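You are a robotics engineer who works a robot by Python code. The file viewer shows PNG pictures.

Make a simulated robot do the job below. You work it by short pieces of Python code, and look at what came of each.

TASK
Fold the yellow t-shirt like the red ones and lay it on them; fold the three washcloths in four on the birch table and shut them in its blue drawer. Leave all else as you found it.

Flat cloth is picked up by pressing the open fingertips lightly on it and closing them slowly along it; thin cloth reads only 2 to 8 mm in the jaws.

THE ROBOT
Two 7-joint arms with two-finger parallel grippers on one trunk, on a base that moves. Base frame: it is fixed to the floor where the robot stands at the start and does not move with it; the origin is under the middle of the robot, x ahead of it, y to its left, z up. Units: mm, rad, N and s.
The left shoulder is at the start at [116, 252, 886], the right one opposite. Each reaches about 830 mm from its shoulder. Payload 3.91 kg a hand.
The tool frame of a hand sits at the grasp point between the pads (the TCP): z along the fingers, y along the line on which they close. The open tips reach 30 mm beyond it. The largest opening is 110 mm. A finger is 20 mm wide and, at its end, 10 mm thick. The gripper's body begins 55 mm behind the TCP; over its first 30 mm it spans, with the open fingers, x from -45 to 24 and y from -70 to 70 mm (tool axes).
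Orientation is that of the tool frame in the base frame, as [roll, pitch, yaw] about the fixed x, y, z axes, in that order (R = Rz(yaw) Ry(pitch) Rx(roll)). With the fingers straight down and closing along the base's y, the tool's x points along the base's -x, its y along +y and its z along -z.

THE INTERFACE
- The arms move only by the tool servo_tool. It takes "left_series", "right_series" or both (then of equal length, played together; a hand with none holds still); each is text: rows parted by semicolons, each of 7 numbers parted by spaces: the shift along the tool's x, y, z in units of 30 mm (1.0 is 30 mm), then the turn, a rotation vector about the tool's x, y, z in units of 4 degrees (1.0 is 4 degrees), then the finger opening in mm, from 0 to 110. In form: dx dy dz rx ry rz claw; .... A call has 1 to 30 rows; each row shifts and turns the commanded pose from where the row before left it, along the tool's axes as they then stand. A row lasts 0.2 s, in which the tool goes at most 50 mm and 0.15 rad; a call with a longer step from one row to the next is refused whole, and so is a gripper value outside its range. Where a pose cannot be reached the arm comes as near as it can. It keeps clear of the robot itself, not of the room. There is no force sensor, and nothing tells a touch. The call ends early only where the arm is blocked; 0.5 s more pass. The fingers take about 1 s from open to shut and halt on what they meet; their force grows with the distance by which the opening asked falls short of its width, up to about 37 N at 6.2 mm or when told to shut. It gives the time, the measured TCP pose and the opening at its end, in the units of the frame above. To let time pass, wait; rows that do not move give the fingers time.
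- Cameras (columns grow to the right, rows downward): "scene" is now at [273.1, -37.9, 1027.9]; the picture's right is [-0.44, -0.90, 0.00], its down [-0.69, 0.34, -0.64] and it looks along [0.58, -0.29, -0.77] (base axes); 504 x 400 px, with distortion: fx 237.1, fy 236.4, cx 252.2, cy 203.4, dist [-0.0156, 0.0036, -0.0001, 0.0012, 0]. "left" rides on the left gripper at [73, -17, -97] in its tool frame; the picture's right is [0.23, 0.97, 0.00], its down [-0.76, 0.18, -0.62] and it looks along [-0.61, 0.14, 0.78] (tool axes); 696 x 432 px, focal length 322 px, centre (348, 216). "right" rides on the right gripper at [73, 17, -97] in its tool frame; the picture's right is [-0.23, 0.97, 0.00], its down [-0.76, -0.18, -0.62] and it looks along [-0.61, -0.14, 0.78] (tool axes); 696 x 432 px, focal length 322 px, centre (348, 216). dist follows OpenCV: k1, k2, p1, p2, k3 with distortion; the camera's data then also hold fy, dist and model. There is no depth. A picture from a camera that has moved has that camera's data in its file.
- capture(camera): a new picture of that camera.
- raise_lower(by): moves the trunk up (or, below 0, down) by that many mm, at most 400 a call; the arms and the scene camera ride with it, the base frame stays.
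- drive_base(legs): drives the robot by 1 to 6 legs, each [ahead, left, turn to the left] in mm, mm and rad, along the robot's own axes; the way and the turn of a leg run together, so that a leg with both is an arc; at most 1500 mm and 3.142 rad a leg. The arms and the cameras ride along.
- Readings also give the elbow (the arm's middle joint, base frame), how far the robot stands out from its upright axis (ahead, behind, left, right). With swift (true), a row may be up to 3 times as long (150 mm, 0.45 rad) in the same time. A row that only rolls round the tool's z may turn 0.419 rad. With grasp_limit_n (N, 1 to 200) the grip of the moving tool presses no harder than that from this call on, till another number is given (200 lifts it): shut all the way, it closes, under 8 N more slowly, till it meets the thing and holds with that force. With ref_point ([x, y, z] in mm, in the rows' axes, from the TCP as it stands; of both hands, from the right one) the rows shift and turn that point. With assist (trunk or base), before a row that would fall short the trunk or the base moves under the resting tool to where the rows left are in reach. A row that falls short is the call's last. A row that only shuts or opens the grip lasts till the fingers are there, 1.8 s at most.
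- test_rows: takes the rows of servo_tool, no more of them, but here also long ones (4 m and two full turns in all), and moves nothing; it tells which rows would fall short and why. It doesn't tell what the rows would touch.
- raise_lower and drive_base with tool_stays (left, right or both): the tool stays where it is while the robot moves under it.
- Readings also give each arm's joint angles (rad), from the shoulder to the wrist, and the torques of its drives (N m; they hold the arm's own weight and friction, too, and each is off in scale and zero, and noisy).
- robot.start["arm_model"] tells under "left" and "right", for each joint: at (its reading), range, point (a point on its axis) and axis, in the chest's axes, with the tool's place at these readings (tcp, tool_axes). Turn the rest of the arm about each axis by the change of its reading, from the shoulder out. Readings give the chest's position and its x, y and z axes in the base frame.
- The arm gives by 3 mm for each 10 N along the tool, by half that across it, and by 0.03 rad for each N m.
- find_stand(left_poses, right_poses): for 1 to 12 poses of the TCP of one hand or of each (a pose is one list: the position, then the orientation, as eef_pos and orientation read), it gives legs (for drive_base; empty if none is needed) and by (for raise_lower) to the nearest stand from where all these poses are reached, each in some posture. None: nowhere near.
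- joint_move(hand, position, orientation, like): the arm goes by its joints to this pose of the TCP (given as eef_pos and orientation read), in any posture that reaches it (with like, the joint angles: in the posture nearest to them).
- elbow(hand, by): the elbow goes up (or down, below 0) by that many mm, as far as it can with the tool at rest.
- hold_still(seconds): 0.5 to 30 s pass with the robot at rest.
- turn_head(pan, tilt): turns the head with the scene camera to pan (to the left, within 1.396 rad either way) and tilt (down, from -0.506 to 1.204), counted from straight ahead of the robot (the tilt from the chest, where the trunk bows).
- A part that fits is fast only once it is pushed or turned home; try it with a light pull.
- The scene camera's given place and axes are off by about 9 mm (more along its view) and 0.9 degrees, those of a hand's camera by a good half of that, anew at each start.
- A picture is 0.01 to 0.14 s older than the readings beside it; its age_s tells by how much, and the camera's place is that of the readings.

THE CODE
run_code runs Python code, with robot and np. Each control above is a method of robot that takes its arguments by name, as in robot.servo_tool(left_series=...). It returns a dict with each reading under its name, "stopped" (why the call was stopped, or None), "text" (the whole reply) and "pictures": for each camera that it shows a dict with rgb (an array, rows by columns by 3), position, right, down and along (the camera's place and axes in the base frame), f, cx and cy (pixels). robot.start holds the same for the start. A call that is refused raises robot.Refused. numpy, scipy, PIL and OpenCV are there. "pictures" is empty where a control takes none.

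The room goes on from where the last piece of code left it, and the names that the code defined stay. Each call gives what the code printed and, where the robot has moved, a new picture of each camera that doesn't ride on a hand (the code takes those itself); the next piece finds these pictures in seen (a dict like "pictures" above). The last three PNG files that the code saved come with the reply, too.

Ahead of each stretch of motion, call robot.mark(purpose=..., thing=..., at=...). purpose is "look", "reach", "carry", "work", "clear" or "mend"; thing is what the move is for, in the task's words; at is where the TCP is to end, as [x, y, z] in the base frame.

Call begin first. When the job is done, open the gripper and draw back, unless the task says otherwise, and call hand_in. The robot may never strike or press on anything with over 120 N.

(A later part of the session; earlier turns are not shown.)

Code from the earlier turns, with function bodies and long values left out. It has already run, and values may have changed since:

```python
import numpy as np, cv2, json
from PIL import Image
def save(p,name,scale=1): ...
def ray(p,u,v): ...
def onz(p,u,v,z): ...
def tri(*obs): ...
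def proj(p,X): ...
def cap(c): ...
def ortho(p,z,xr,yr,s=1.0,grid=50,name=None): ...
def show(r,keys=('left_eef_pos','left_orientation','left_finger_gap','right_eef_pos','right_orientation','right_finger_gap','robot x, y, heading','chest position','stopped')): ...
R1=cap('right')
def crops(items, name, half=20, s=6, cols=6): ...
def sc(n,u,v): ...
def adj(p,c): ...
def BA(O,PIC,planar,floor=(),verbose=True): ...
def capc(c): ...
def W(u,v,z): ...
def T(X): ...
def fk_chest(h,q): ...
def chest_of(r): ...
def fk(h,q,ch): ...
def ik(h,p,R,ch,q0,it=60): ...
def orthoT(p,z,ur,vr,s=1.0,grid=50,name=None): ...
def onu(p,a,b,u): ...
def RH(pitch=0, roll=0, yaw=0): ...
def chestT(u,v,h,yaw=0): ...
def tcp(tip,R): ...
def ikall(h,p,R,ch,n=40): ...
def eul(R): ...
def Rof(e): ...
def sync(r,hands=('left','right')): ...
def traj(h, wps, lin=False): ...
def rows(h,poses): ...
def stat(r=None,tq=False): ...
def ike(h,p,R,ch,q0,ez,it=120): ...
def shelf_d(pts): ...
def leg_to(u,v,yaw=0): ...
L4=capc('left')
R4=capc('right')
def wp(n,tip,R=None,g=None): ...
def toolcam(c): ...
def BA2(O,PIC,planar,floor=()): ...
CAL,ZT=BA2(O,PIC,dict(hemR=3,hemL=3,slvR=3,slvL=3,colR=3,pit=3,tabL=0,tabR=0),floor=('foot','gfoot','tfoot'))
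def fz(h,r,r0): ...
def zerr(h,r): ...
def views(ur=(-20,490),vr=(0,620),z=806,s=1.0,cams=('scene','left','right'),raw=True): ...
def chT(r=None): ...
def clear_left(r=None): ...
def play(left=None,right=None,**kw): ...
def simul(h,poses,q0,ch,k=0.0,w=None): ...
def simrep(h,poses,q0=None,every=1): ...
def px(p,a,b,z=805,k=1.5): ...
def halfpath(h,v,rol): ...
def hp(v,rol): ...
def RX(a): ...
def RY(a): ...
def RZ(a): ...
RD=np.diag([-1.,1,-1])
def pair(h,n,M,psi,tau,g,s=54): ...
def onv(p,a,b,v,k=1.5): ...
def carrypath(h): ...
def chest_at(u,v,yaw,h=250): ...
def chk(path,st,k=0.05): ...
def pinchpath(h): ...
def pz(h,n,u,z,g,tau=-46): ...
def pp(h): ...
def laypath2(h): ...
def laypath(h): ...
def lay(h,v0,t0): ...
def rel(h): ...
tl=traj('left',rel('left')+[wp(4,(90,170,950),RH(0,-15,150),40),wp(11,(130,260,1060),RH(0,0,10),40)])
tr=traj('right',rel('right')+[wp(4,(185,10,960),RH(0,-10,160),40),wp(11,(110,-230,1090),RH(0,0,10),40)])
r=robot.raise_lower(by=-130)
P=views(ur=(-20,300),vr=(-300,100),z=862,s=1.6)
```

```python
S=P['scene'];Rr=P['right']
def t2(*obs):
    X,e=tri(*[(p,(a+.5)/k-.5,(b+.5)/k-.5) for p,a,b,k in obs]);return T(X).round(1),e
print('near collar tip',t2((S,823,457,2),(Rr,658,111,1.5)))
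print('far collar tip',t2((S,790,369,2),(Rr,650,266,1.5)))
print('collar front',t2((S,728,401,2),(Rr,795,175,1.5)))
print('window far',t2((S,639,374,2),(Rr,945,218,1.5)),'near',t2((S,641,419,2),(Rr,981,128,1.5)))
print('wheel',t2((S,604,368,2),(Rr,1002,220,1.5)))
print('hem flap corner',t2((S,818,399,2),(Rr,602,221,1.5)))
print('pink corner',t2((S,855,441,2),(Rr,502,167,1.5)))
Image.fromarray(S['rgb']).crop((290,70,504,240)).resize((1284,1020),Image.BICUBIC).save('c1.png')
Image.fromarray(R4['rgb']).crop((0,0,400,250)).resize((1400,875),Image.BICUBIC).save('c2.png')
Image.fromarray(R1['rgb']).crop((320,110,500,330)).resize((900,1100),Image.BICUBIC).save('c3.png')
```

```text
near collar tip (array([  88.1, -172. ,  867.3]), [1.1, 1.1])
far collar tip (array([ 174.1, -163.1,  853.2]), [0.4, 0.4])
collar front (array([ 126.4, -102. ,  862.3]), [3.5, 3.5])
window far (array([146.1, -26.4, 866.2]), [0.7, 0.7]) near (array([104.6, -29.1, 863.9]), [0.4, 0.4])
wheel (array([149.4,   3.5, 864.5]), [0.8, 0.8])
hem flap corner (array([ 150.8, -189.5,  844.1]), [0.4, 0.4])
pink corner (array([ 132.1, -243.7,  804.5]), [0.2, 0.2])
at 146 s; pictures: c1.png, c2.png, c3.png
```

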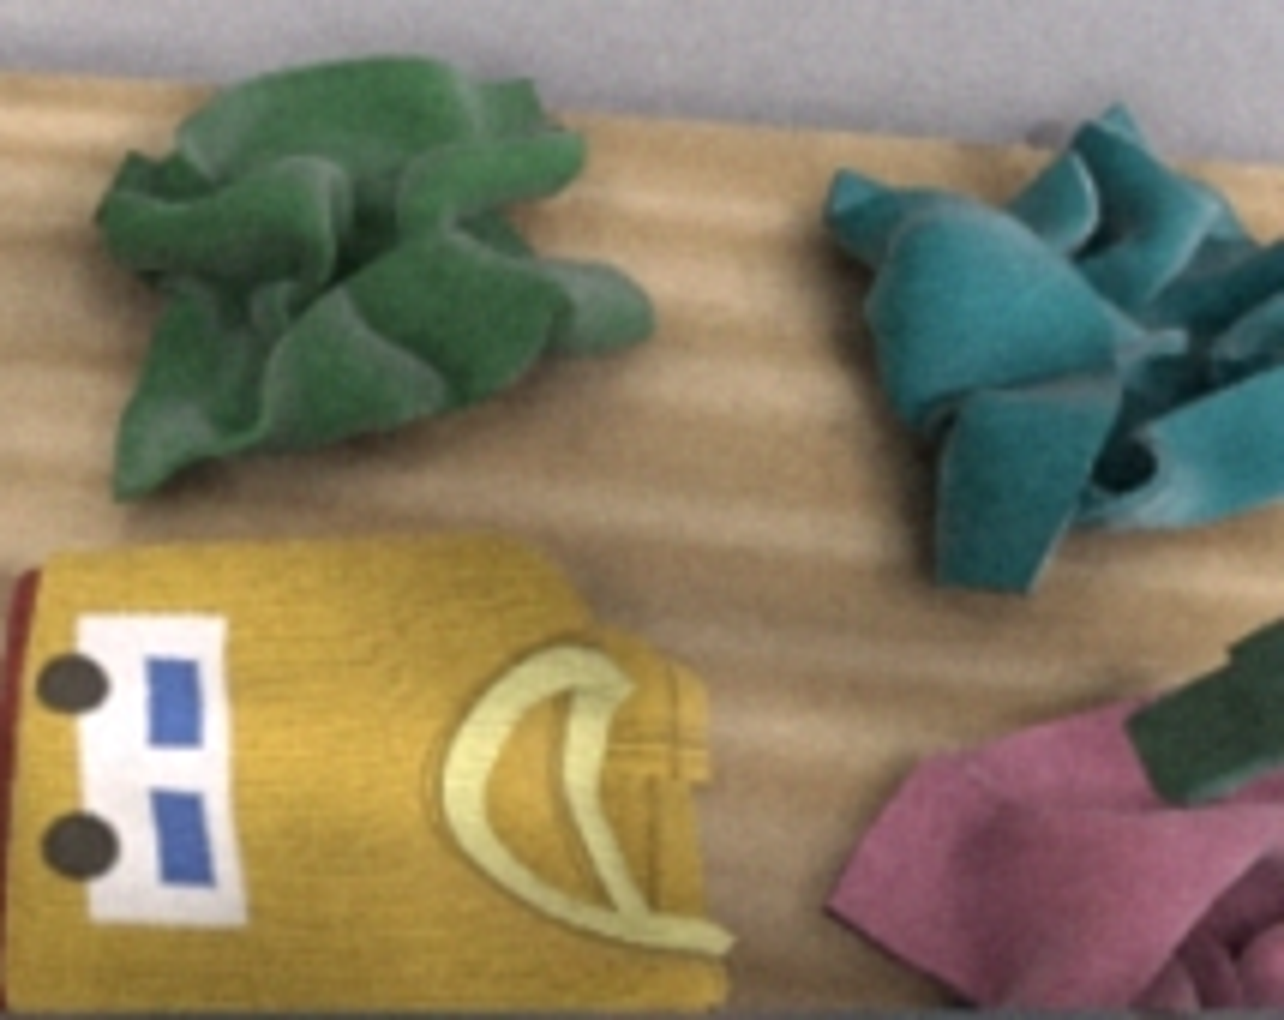

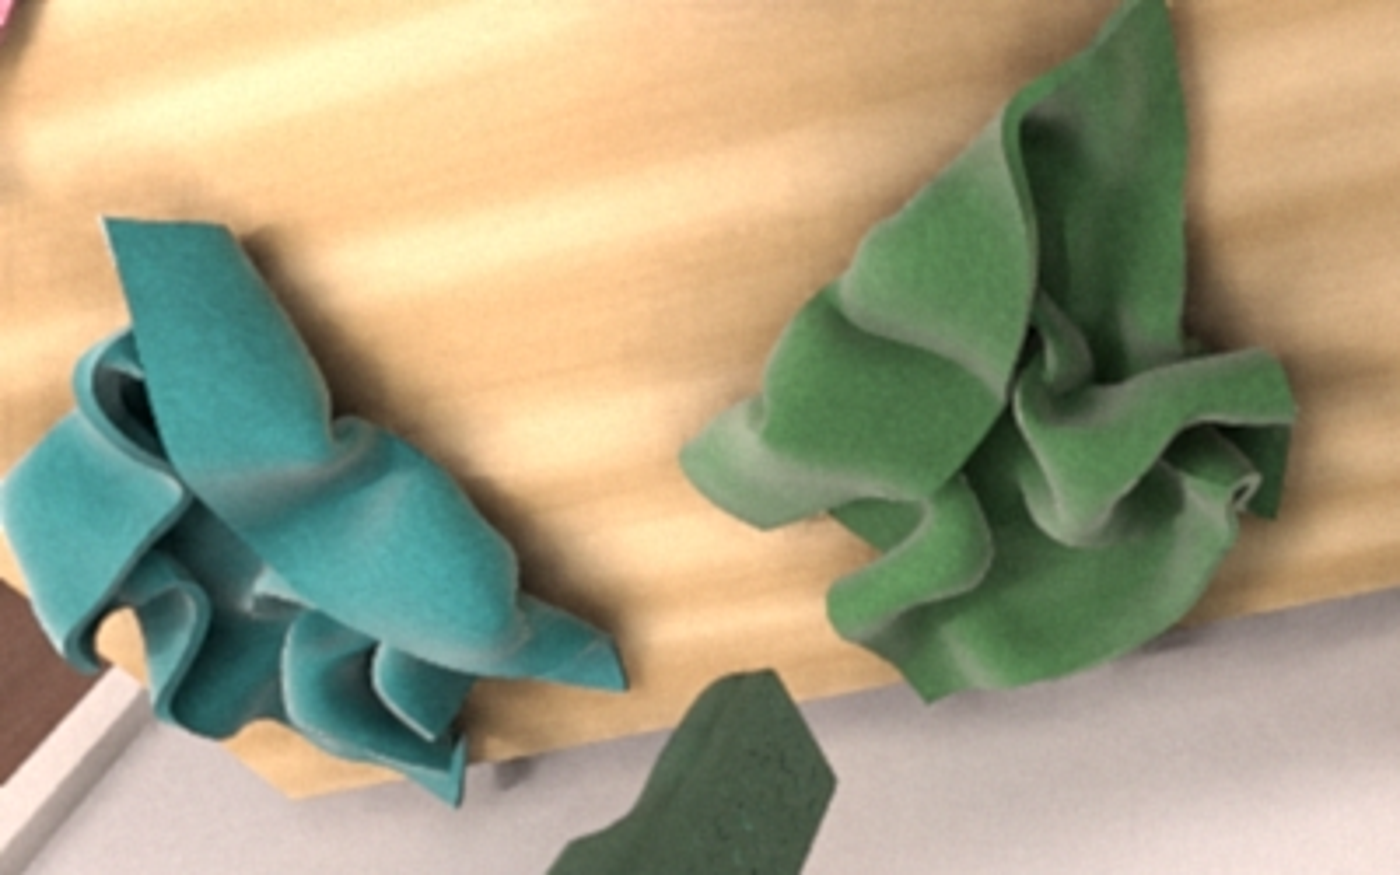

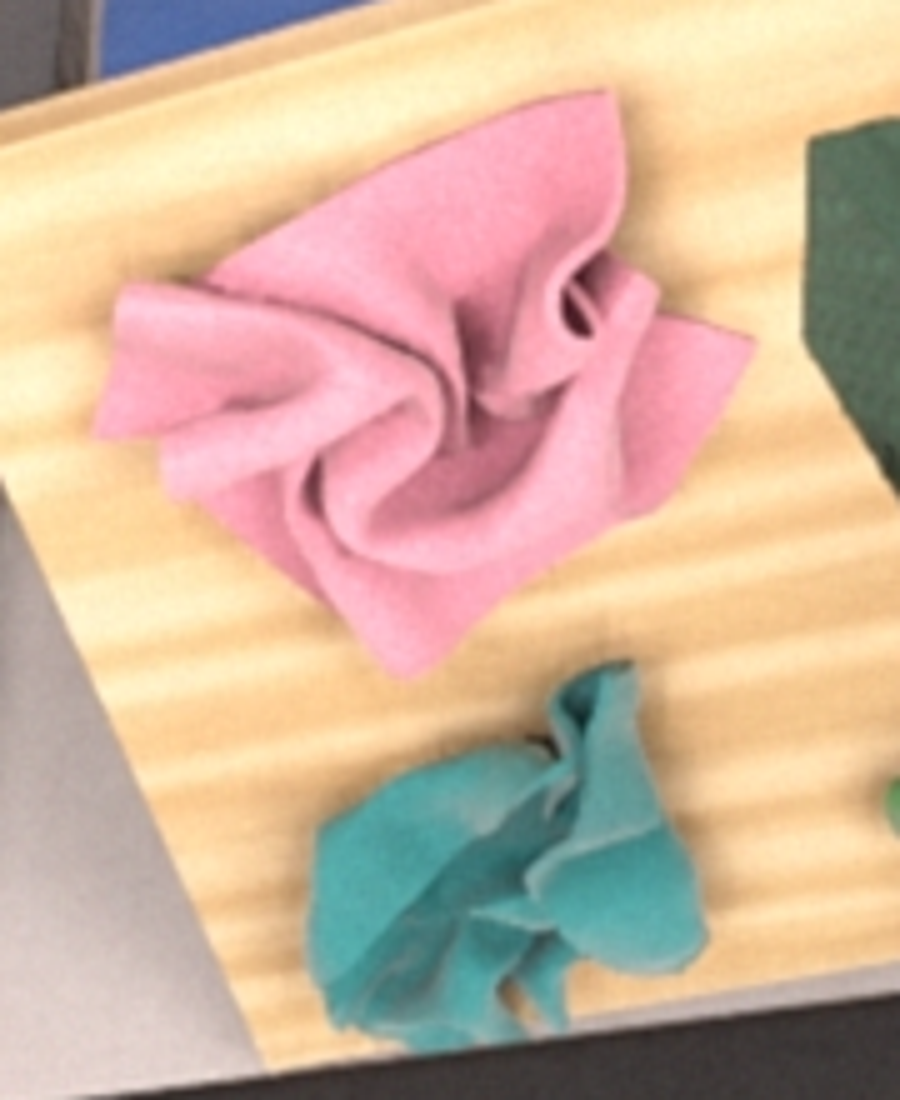

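```python
tl=traj('left',[wp(9,(265,25,925),RH(5,-10,0),45)])
tr=traj('right',[wp(9,(330,-215,925),RH(5,5,0),45)])
simrep('left',tl);simrep('right',tr);play(tl,tr,test=True)
robot.mark(purpose="reach",thing="green washcloth",at=tl[-1][0].tolist())
r=play(tl,tr)
P=views(ur=(220,500),vr=(-250,50),z=815,s=2)
```

```text
shelf [194, 204, 217, 232, 250, 269, 289, 310, 333]
left end q [ 1.87  0.08 -1.19  1.51 -1.84  1.72 -1.91] elb [ 120.  328. 1044.] min elbow z 1033 max err 0.0 min margin [1.1  0.48 1.38 0.35 1.02 0.07 1.09]
right end q [ 1.78  0.94 -1.03  1.75  1.43 -1.76  0.86] elb [  96. -437. 1053.] min elbow z 1053 max err 0.0 min margin [1.19 1.31 1.53 0.1  1.1  0.15 1.88]
every row is in reach
left tip(T) [265.4  25.4 922.6] err [ 0.3  0.3 -2.3] rot err 0.005 gap 44.2 q [ 2.    0.12 -1.36  1.52 -1.7   1.57 -1.88] elb [ 124.  340. 1083.] 
right tip(T) [ 329.7 -215.   924.3] err [-0.3  0.1 -0.7] rot err 0.002 gap 44.6 q [ 1.76  0.94 -1.01  1.75  1.42 -1.77  0.86] elb [  96. -436. 1051.] 
t 149.1 stopped None
at 149 s; pictures: scene, left.png, right.png, o1.png
```

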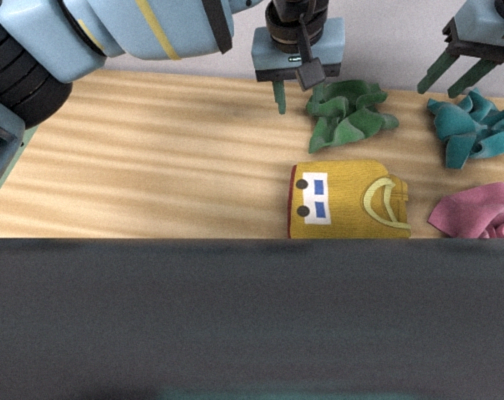

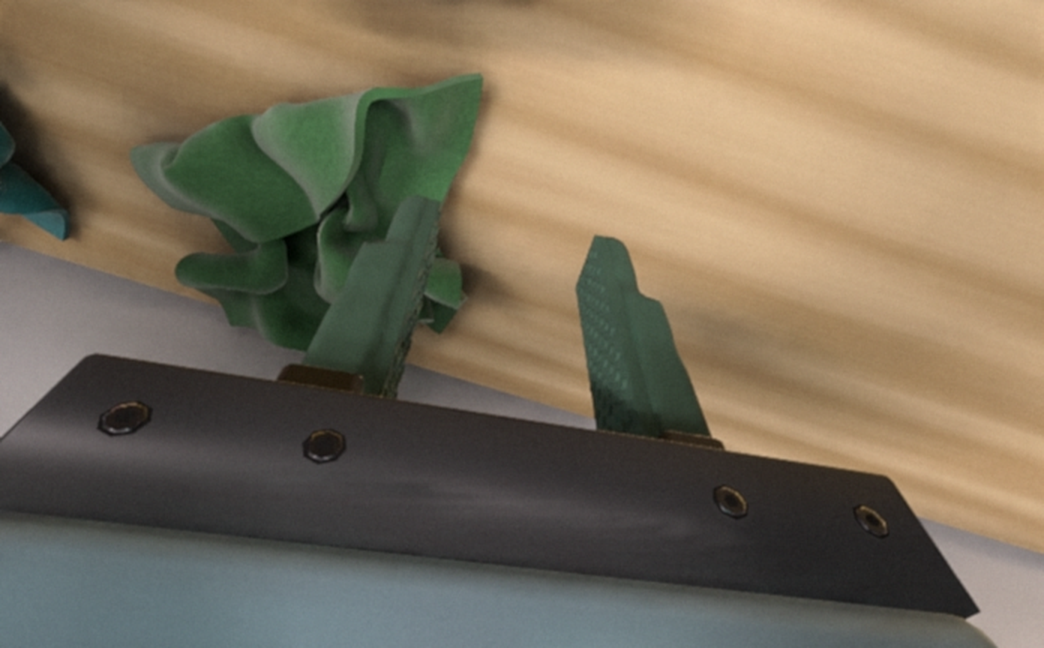

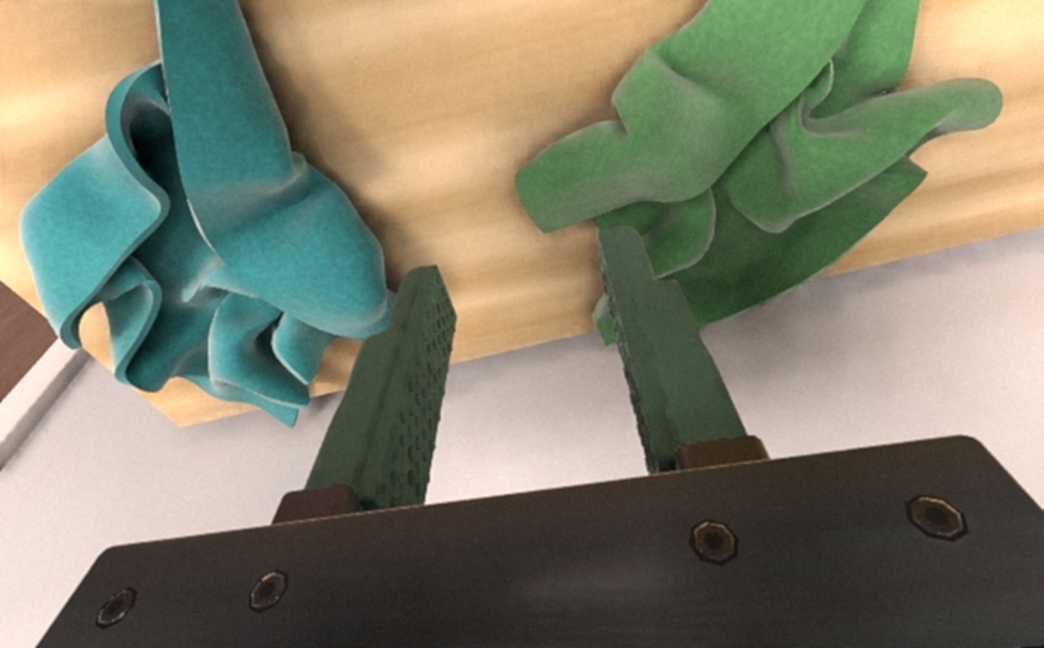

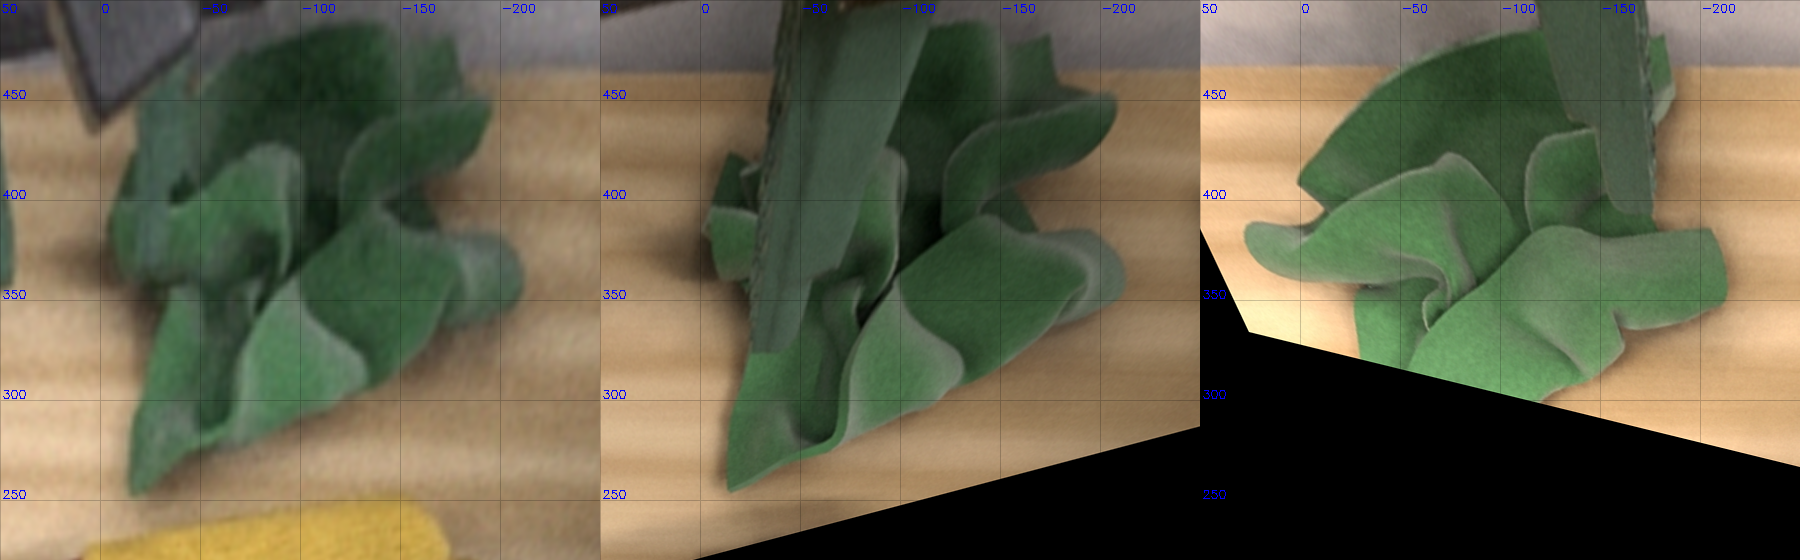

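```python
S,Lc,Rc=P['scene'],P['left'],P['right']
R4c=adj(R4['raw'],CAL['R']);L4c=adj(L4['raw'],CAL['L'])
def zoom(p,box,s,name):
    x0,y0,x1,y1=box
    im=np.ascontiguousarray(np.array(Image.fromarray(p['rgb']).crop(box).resize((int((x1-x0)*s),int((y1-y0)*s)),Image.BICUBIC)))
    im=(255*(im/255.)**0.75).astype(np.uint8)
    for x in range((x0//20+1)*20,x1,20): cv2.putText(im,str(x),(int((x-x0+.5)*s)-10,12),0,0.4,(255,0,0),1);cv2.line(im,(int((x-x0+.5)*s),14),(int((x-x0+.5)*s),22),(255,0,0),1)
    for y in range((y0//20+1)*20,y1,20): cv2.putText(im,str(y),(2,int((y-y0+.5)*s)+4),0,0.4,(255,0,0),1);cv2.line(im,(28,int((y-y0+.5)*s)),(36,int((y-y0+.5)*s)),(255,0,0),1)
    Image.fromarray(im).save(name)
zoom(Lc,(70,30,340,250),4.5,'c1.png');zoom(Rc,(330,0,690,240),3.5,'c2.png');zoom(R4c,(180,0,390,215),5,'c3.png')
print('G1',t2((Lc,482,75,1.5),(S,309,153,1),(R4c,1160/3.5,-3,1)))
print('lobe corner',t2((Rc,543,233,1.5),(R4c,765/3.5,528/3.5,1),(Lc,166,203,1.5)))
print('lobe end',t2((Rc,516,180,1.5),(R4c,681/3.5,460/3.5,1),(Lc,131,152,1.5)))
print('edge top',t2((Lc,256,242,1.5),(R4c,928/3.5,499/3.5,1),(Rc,680,202,1.5)))
print('edge bend',t2((Lc,365,92,1.5),(R4c,1012/3.5,110/3.5,1)))
print('G3',t2((Lc,231,326,1.5),(R4c,930/3.5,701/3.5,1),(Rc,607,344,1.5)))
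print('G2',t2((Lc,441,334,1.5),(R4c,1278/3.5,519/3.5,1)))
```

```text
G1 (array([258.3, -16.9, 806.6]), [1.6, 0.6, 1.1])
lobe corner (array([ 390.4, -205.1,  806.8]), [0.7, 1.0, 0.4])
lobe end (array([ 353.5, -212.6,  813.6]), [0.2, 1.3, 1.4])
edge top (array([ 383. , -134. ,  823.6]), [1.4, 1.0, 0.4])
edge bend (array([269.3, -59.9, 835.2]), [0.3, 0.3])
G3 (array([ 488.4, -179.8,  809.3]), [2.3, 1.9, 0.4])
G2 (array([437.6, -17.4, 801. ]), [1.6, 1.6])
at 149 s; pictures: c1.png, c2.png, c3.png
```

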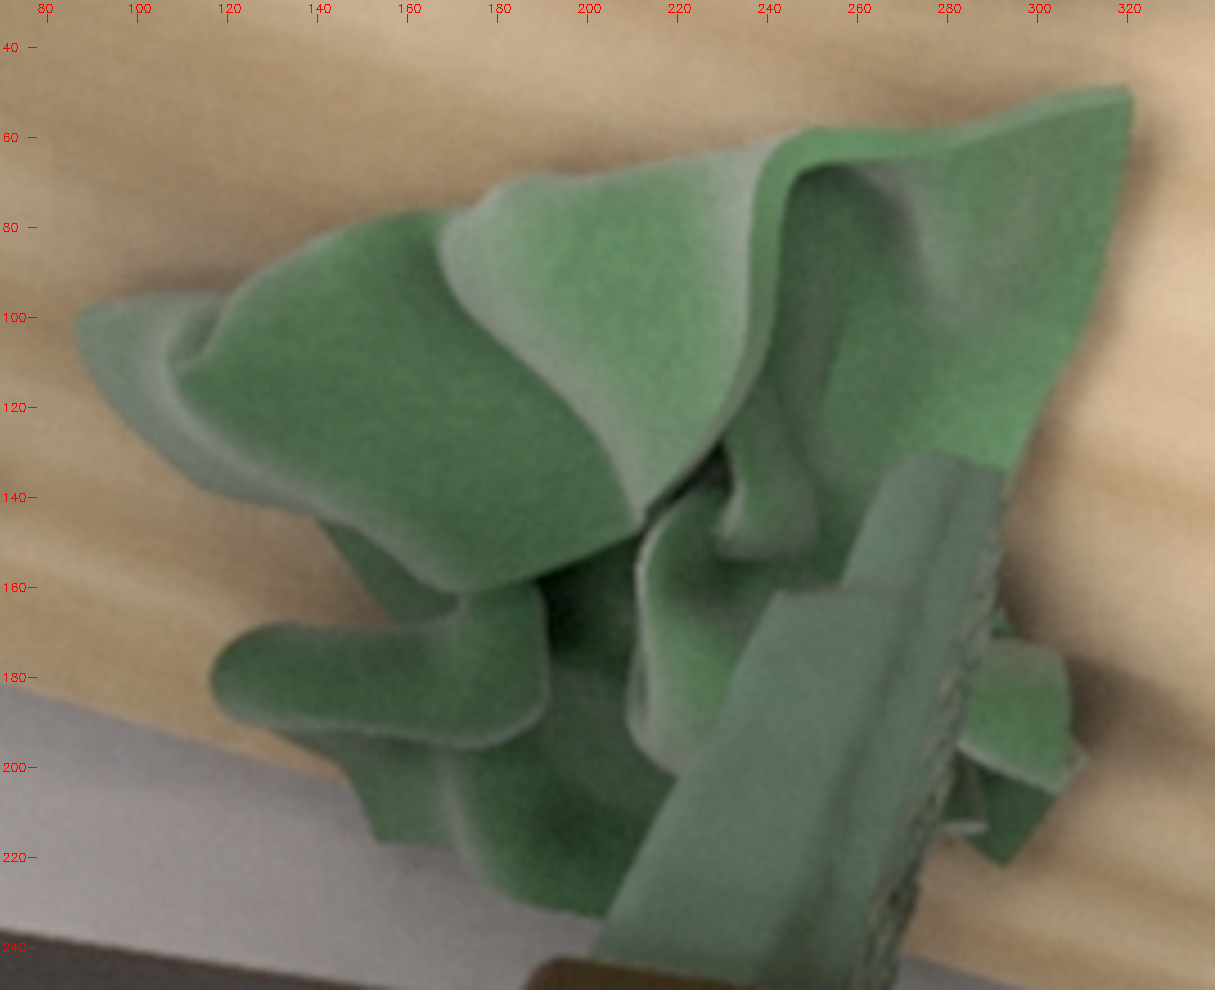

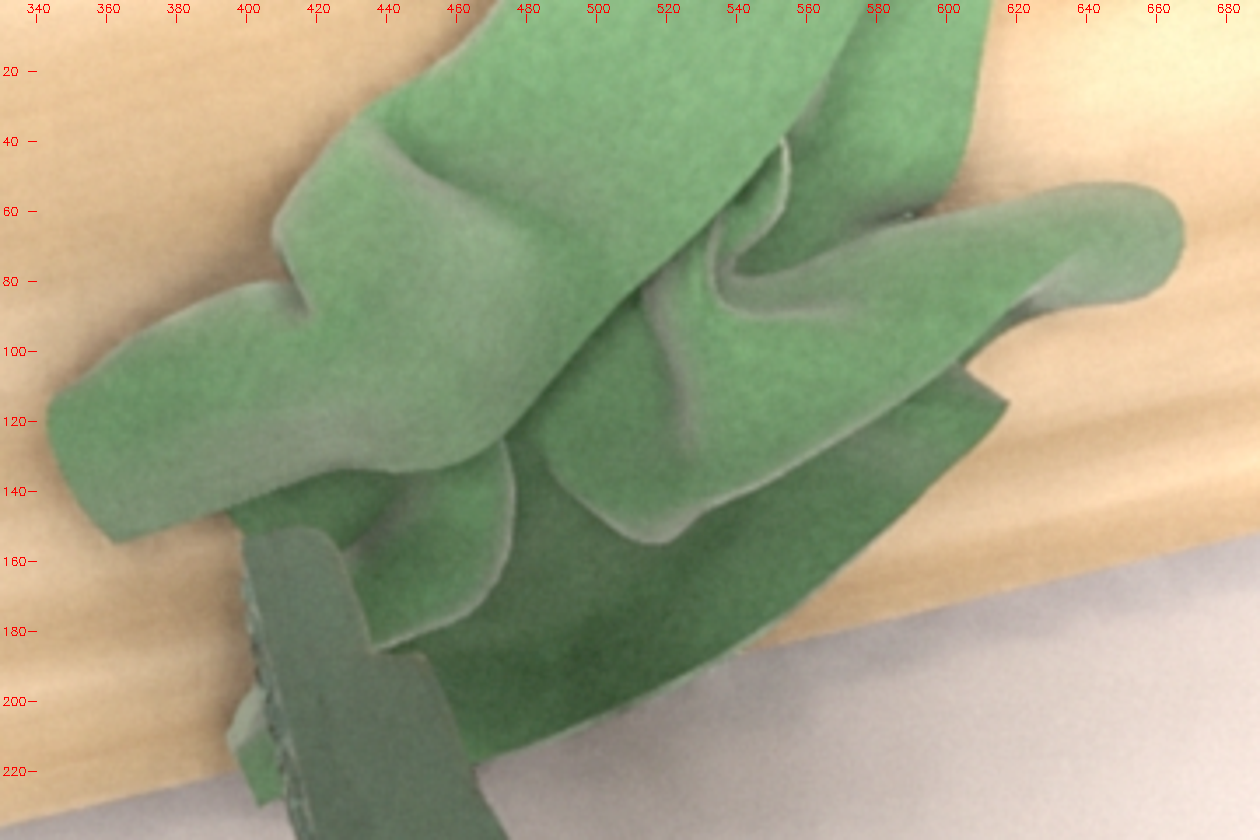

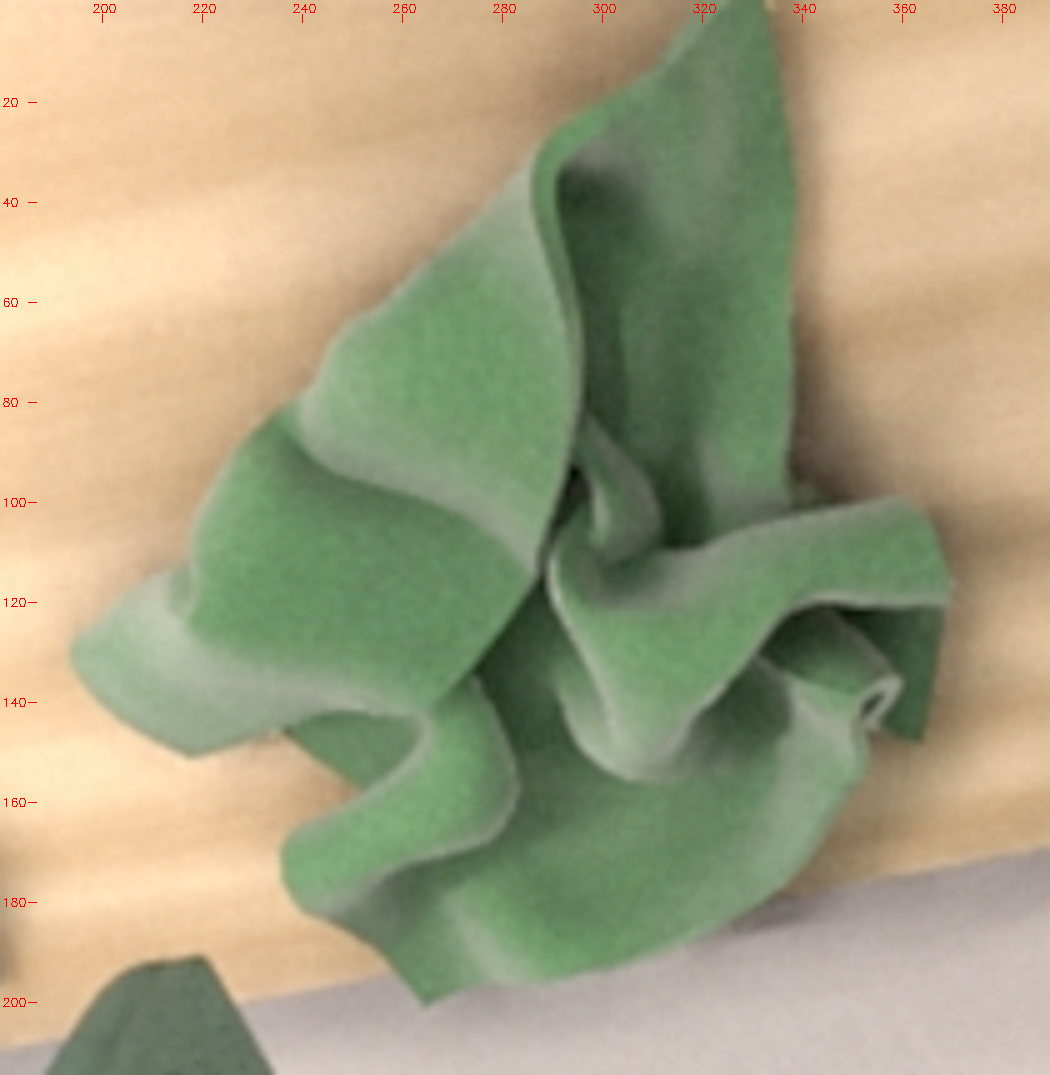

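```python
def R3(psi,tau=0,spl=0):
    # psi: yaw of the whole hand (90: closing along u, camera on the right); tau: tilt about the tool x, spl: tilt about the closing axis
    return RZ(psi-90)@RY(-tau)@RX(spl)@RZ(90)@RD
RLg=R3(142,0,-6);RRg=R3(92,-5,6)
tl=traj('left',[wp(9,(278,-28,885),R3(125,0,-8),52),wp(3,(279.5,-33.5,845),RLg,52)])
tr=traj('right',[wp(9,(376,-197,880),R3(85,-3,6),38),wp(3,(379,-194,845),RRg,38)])
simrep('left',tl);simrep('right',tr);play(tl,tr,test=True)
robot.mark(purpose="reach",thing="green washcloth",at=W(279.5,-33.5,834).tolist())
r=play(tl,tr)
def footprint(p,h,tip,R,g,z=None):
    im=np.ascontiguousarray(p['rgb'].copy())
    for sgn in(-1,1):
        C=[W(*(np.array(tip)+R@np.array([a,sgn*(g/2+1.3+b),0]))) for a,b in((10,0),(-10,0),(-10,9),(10,9))]
        cv2.polylines(im,[np.round(proj(p,C)[0]).astype(np.int32)],True,(255,0,0),1)
    q=dict(p);q['rgb']=im;return q
Lc=capc('left');Rc=capc('right')
save(footprint(Lc,'left',(279.5,-33.5,804),RLg,52),'left.png',1.5);save(footprint(Rc,'right',(379,-194,806),RRg,38),'right.png',1.5)
```

```text
shelf [326, 336, 344, 353, 360, 368, 375, 382, 388, 395, 401, 406]
left end q [ 1.85 -0.14 -1.38  1.21 -1.92  1.6   0.52] elb [ 119.  253. 1036.] min elbow z 1036 max err 0.0 min margin [0.97 0.26 1.18 1.03 0.95 0.39 1.45]
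right end q [ 1.76  0.72 -1.15  1.31  1.42 -1.71 -0.94] elb [ 137. -376. 1032.] min elbow z 1032 max err 0.0 min margin [1.16 1.12 1.41 0.81 1.41 0.25 2.06]
every row is in reach
left tip(T) [280.2 -32.3 842.3] err [ 0.6  1.2 -2.7] rot err 0.002 gap 52.1 q [ 1.86 -0.14 -1.4   1.2  -1.91  1.59  0.51] elb [ 118.  253. 1037.] 
right tip(T) [ 378.4 -193.4  844.3] err [-0.7  0.6 -0.7] rot err 0.002 gap 38.8 q [ 1.76  0.72 -1.15  1.31  1.42 -1.71 -0.94] elb [ 136. -377. 1032.] 
t 153.4 stopped None
at 153 s; pictures: scene, left.png, right.png
```

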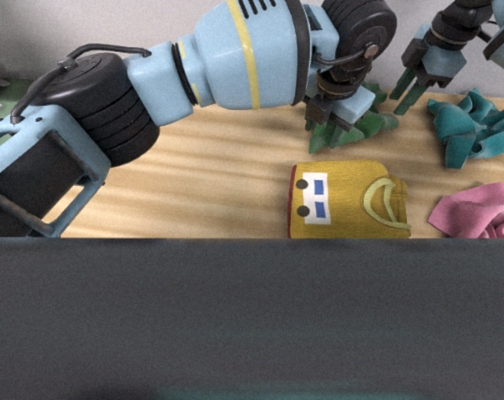

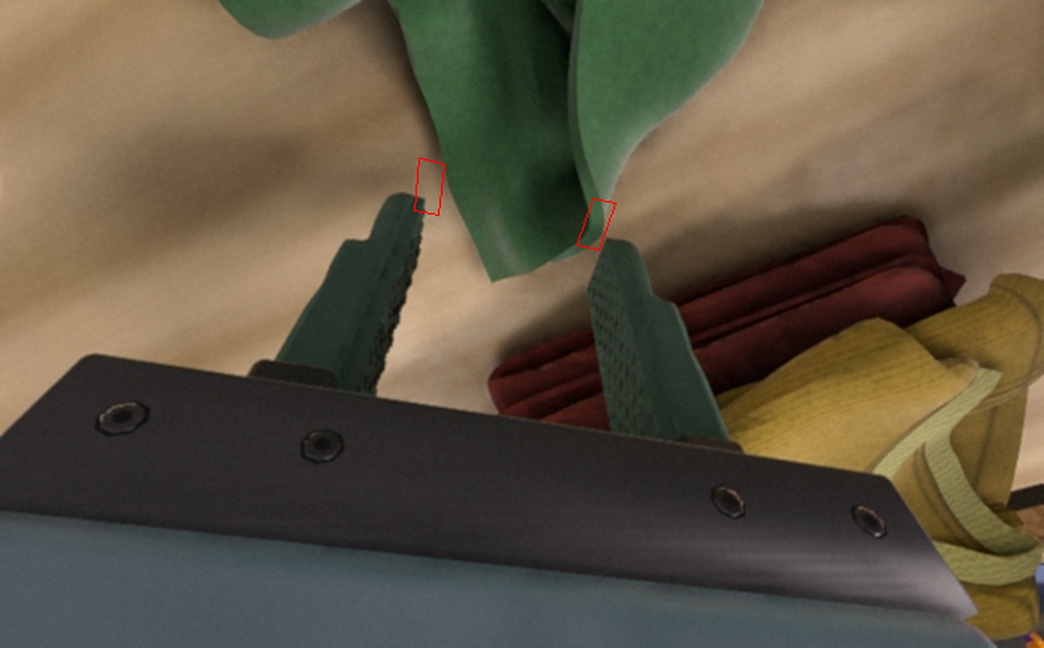

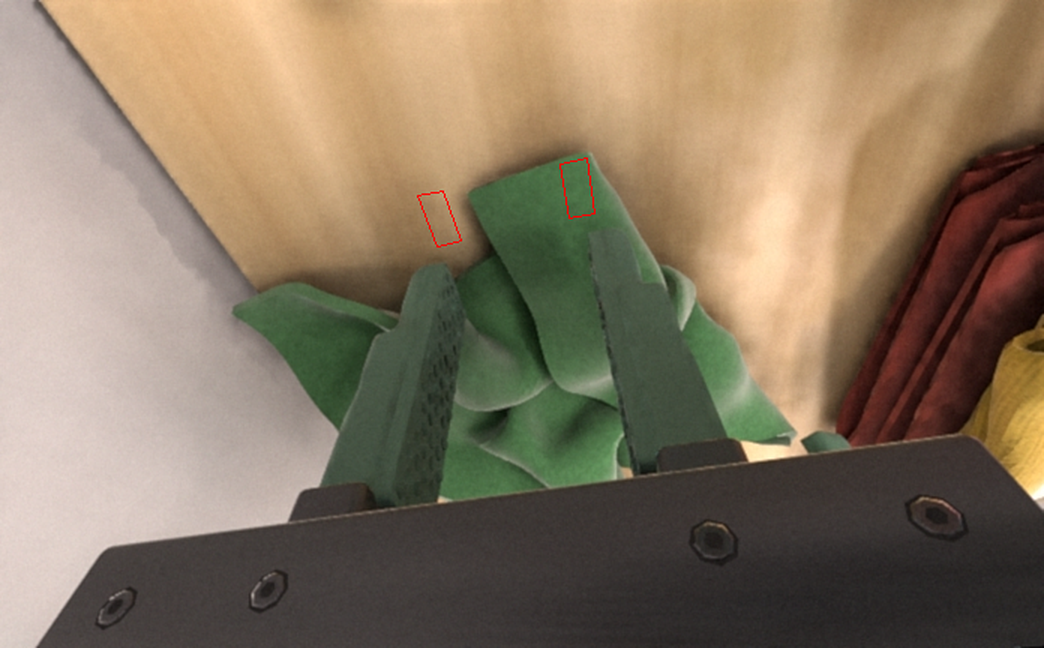

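```python
a=np.array([279.5,-33.5,0])+5*np.array([-np.sin(np.radians(38)),-np.cos(np.radians(38)),0])
tl=traj('left',[wp(3,(a[0],a[1],815),RLg,62),wp(2,(a[0],a[1],806),RLg,62)])
tr=traj('right',[wp(3,(380.5,-194,818),RRg,33),wp(2,(380.5,-194,806),RRg,33)])
r=play(tl,tr)
save(capc('left'),'left.png',1.5);save(capc('right'),'right.png',1.5)
```

```text
left tip(T) [277.3 -36.9 805. ] err [ 0.8  0.5 -1. ] rot err 0.004 gap 62.3 q [ 1.8  -0.15 -1.44  1.17 -1.95  1.53  0.51] elb [ 114.  248. 1019.] 
right tip(T) [ 380.3 -193.7  807.7] err [-0.2  0.3  1.7] rot err 0.002 gap 33.4 q [ 1.7   0.7  -1.16  1.27  1.39 -1.64 -0.97] elb [ 134. -372. 1016.] 
t 154.9 stopped None
at 155 s; pictures: scene, left.png, right.png
```

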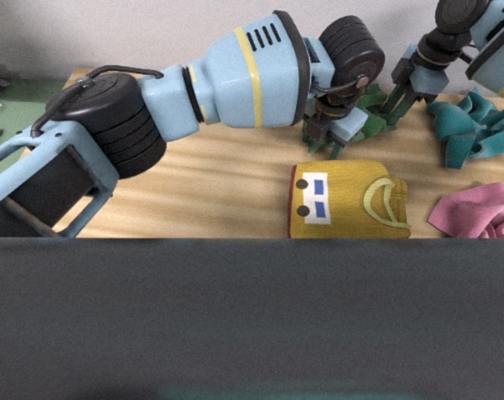

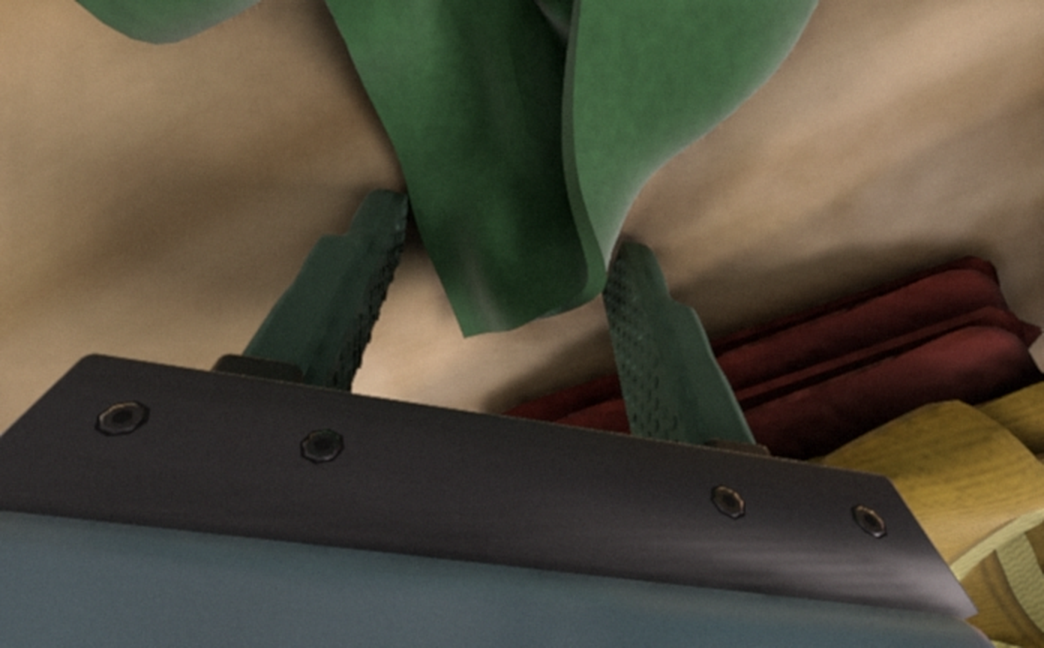

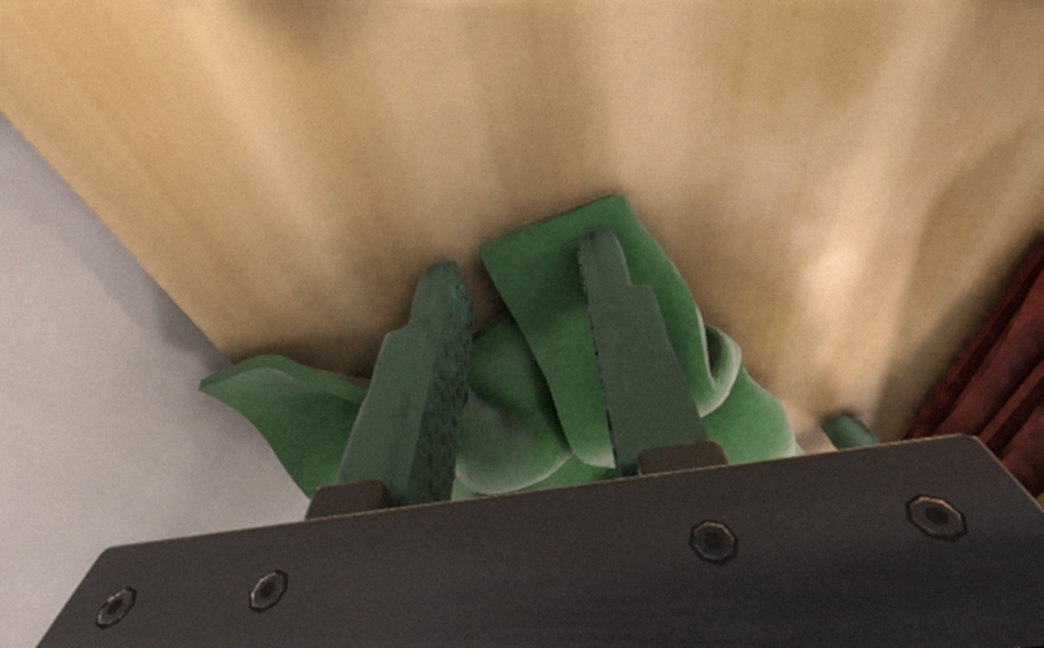

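```python
tl=traj('left',[wp(9,(a[0]+1,a[1],805.5),RLg,0),wp(1,(a[0]+1,a[1],805.5),RLg,0)],lin=True)
tr=traj('right',[wp(9,(379.5,-194,806),RRg,0),wp(1,(379.5,-194,806),RRg,0)],lin=True)
r=play(tl,tr)
save(capc('left'),'left.png',1.5);save(capc('right'),'right.png',1.5)
```

```text
left tip(T) [277.9 -35.9 805.2] err [ 0.3  1.4 -0.3] rot err 0.006 gap 3.0 q [ 1.8  -0.15 -1.44  1.17 -1.95  1.53  0.51] elb [ 114.  248. 1019.] 
right tip(T) [ 379.6 -193.4  808.6] err [0.  0.5 2.6] rot err 0.006 gap 2.8 q [ 1.7   0.71 -1.16  1.28  1.39 -1.64 -0.97] elb [ 134. -373. 1016.] 
t 158.8 stopped None
at 159 s; pictures: scene, left.png, right.png
```

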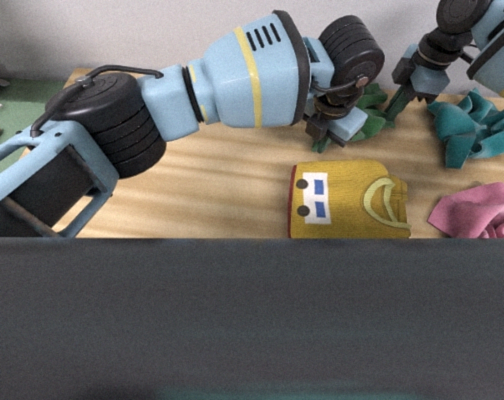

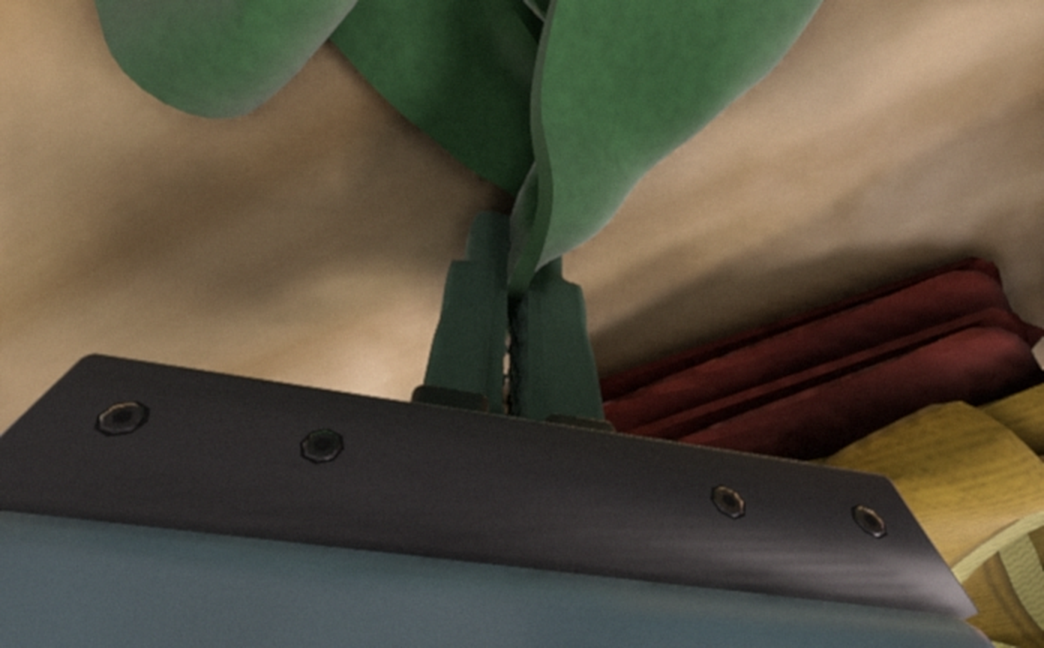

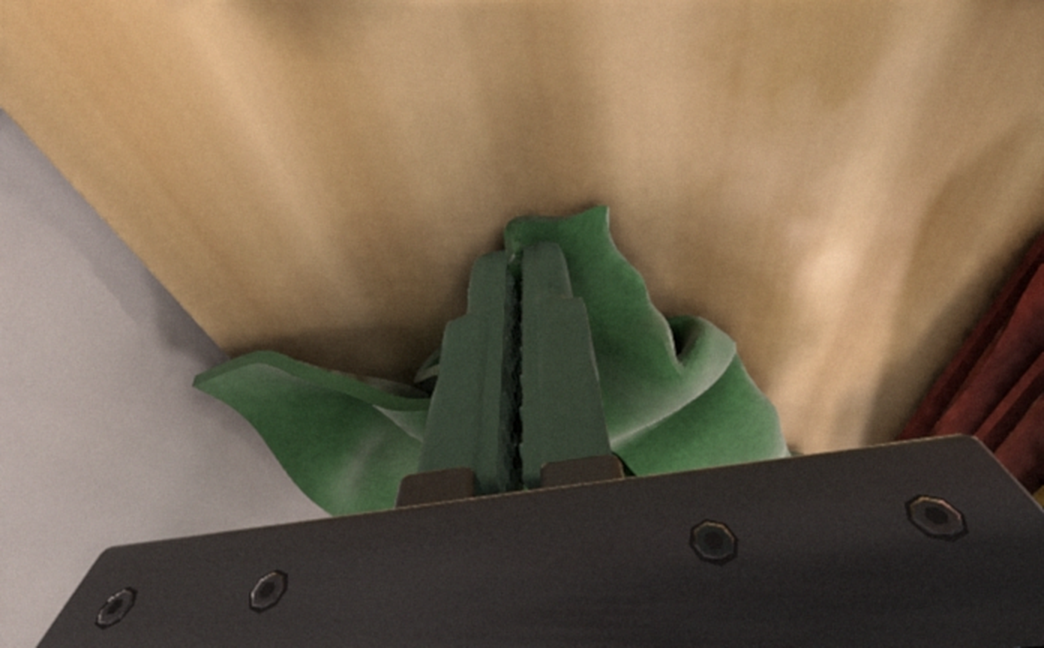

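```python
def two(h,n,M,s,tau,psi=0,g=0,spl=15):
    sg=1 if h=='left' else -1
    tip=np.array(M,float)+RZ(psi)@np.array([0,sg*s/2,0])
    return wp(n,tip,R3(90+psi,tau,-sg*spl),g)
tl=traj('left',[wp(3,(290,-25,880),R3(130,3,-8),0),two('left',5,(345,-10,1010),205,18,15),two('left',6,(320,130,1110),210,35,3)])
tr=traj('right',[wp(3,(375,-192,880),R3(95,0,8),0),two('right',5,(345,-10,1010),205,18,10),two('right',6,(320,130,1110),210,35,3)])
simrep('left',tl);simrep('right',tr);play(tl,tr,test=True)
```

```text
shelf [409, 402, 393, 377, 351, 321, 292, 267, 246, 227, 210, 195, 184, 177]
left end q [ 2.15  0.69 -1.09  1.84 -1.78  1.53 -0.6 ] elb [  41.  512. 1136.] min elbow z 1033 max err 0.0 min margin [0.82 0.25 1.15 0.67 0.94 0.39 2.4 ]
right end q [ 2.11  0.48 -1.04  1.86  1.2  -1.7  -0.33] elb [ 175. -303. 1129.] min elbow z 1024 max err 0.0 min margin [0.86 0.88 1.42 0.65 1.39 0.31 2.04]
every row is in reach
at 159 s; pictures: scene
```

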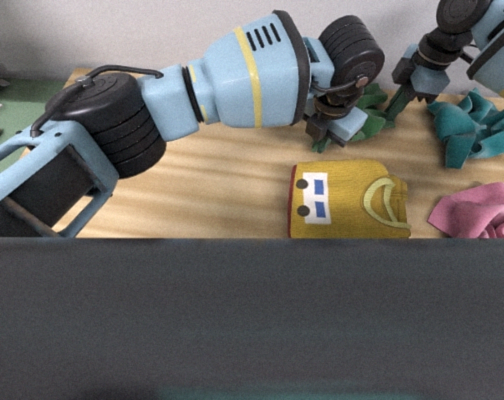

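```python
robot.mark(purpose="carry",thing="green washcloth",at=tl[-1][0].tolist())
r=play(tl,tr)
P={c:capc(c) for c in('scene','left','right')}
save(P['left'],'left.png',1.5);save(P['right'],'right.png',1.5);save(P['scene'],'scene.png',2)
```

```text
left tip(T) [ 315.4  235.1 1108.4] err [ 1.   0.2 -1.4] rot err 0.008 gap 2.9 q [ 2.14  0.69 -1.1   1.84 -1.78  1.53 -0.6 ] elb [  42.  511. 1137.] 
right tip(T) [ 324.7   25.8 1108.7] err [-0.8  0.5 -1.3] rot err 0.002 gap 2.6 q [ 2.12  0.48 -1.06  1.87  1.2  -1.69 -0.32] elb [ 175. -305. 1132.] 
t 162.1 stopped None
at 163 s; pictures: scene, left.png, right.png, scene.png
```

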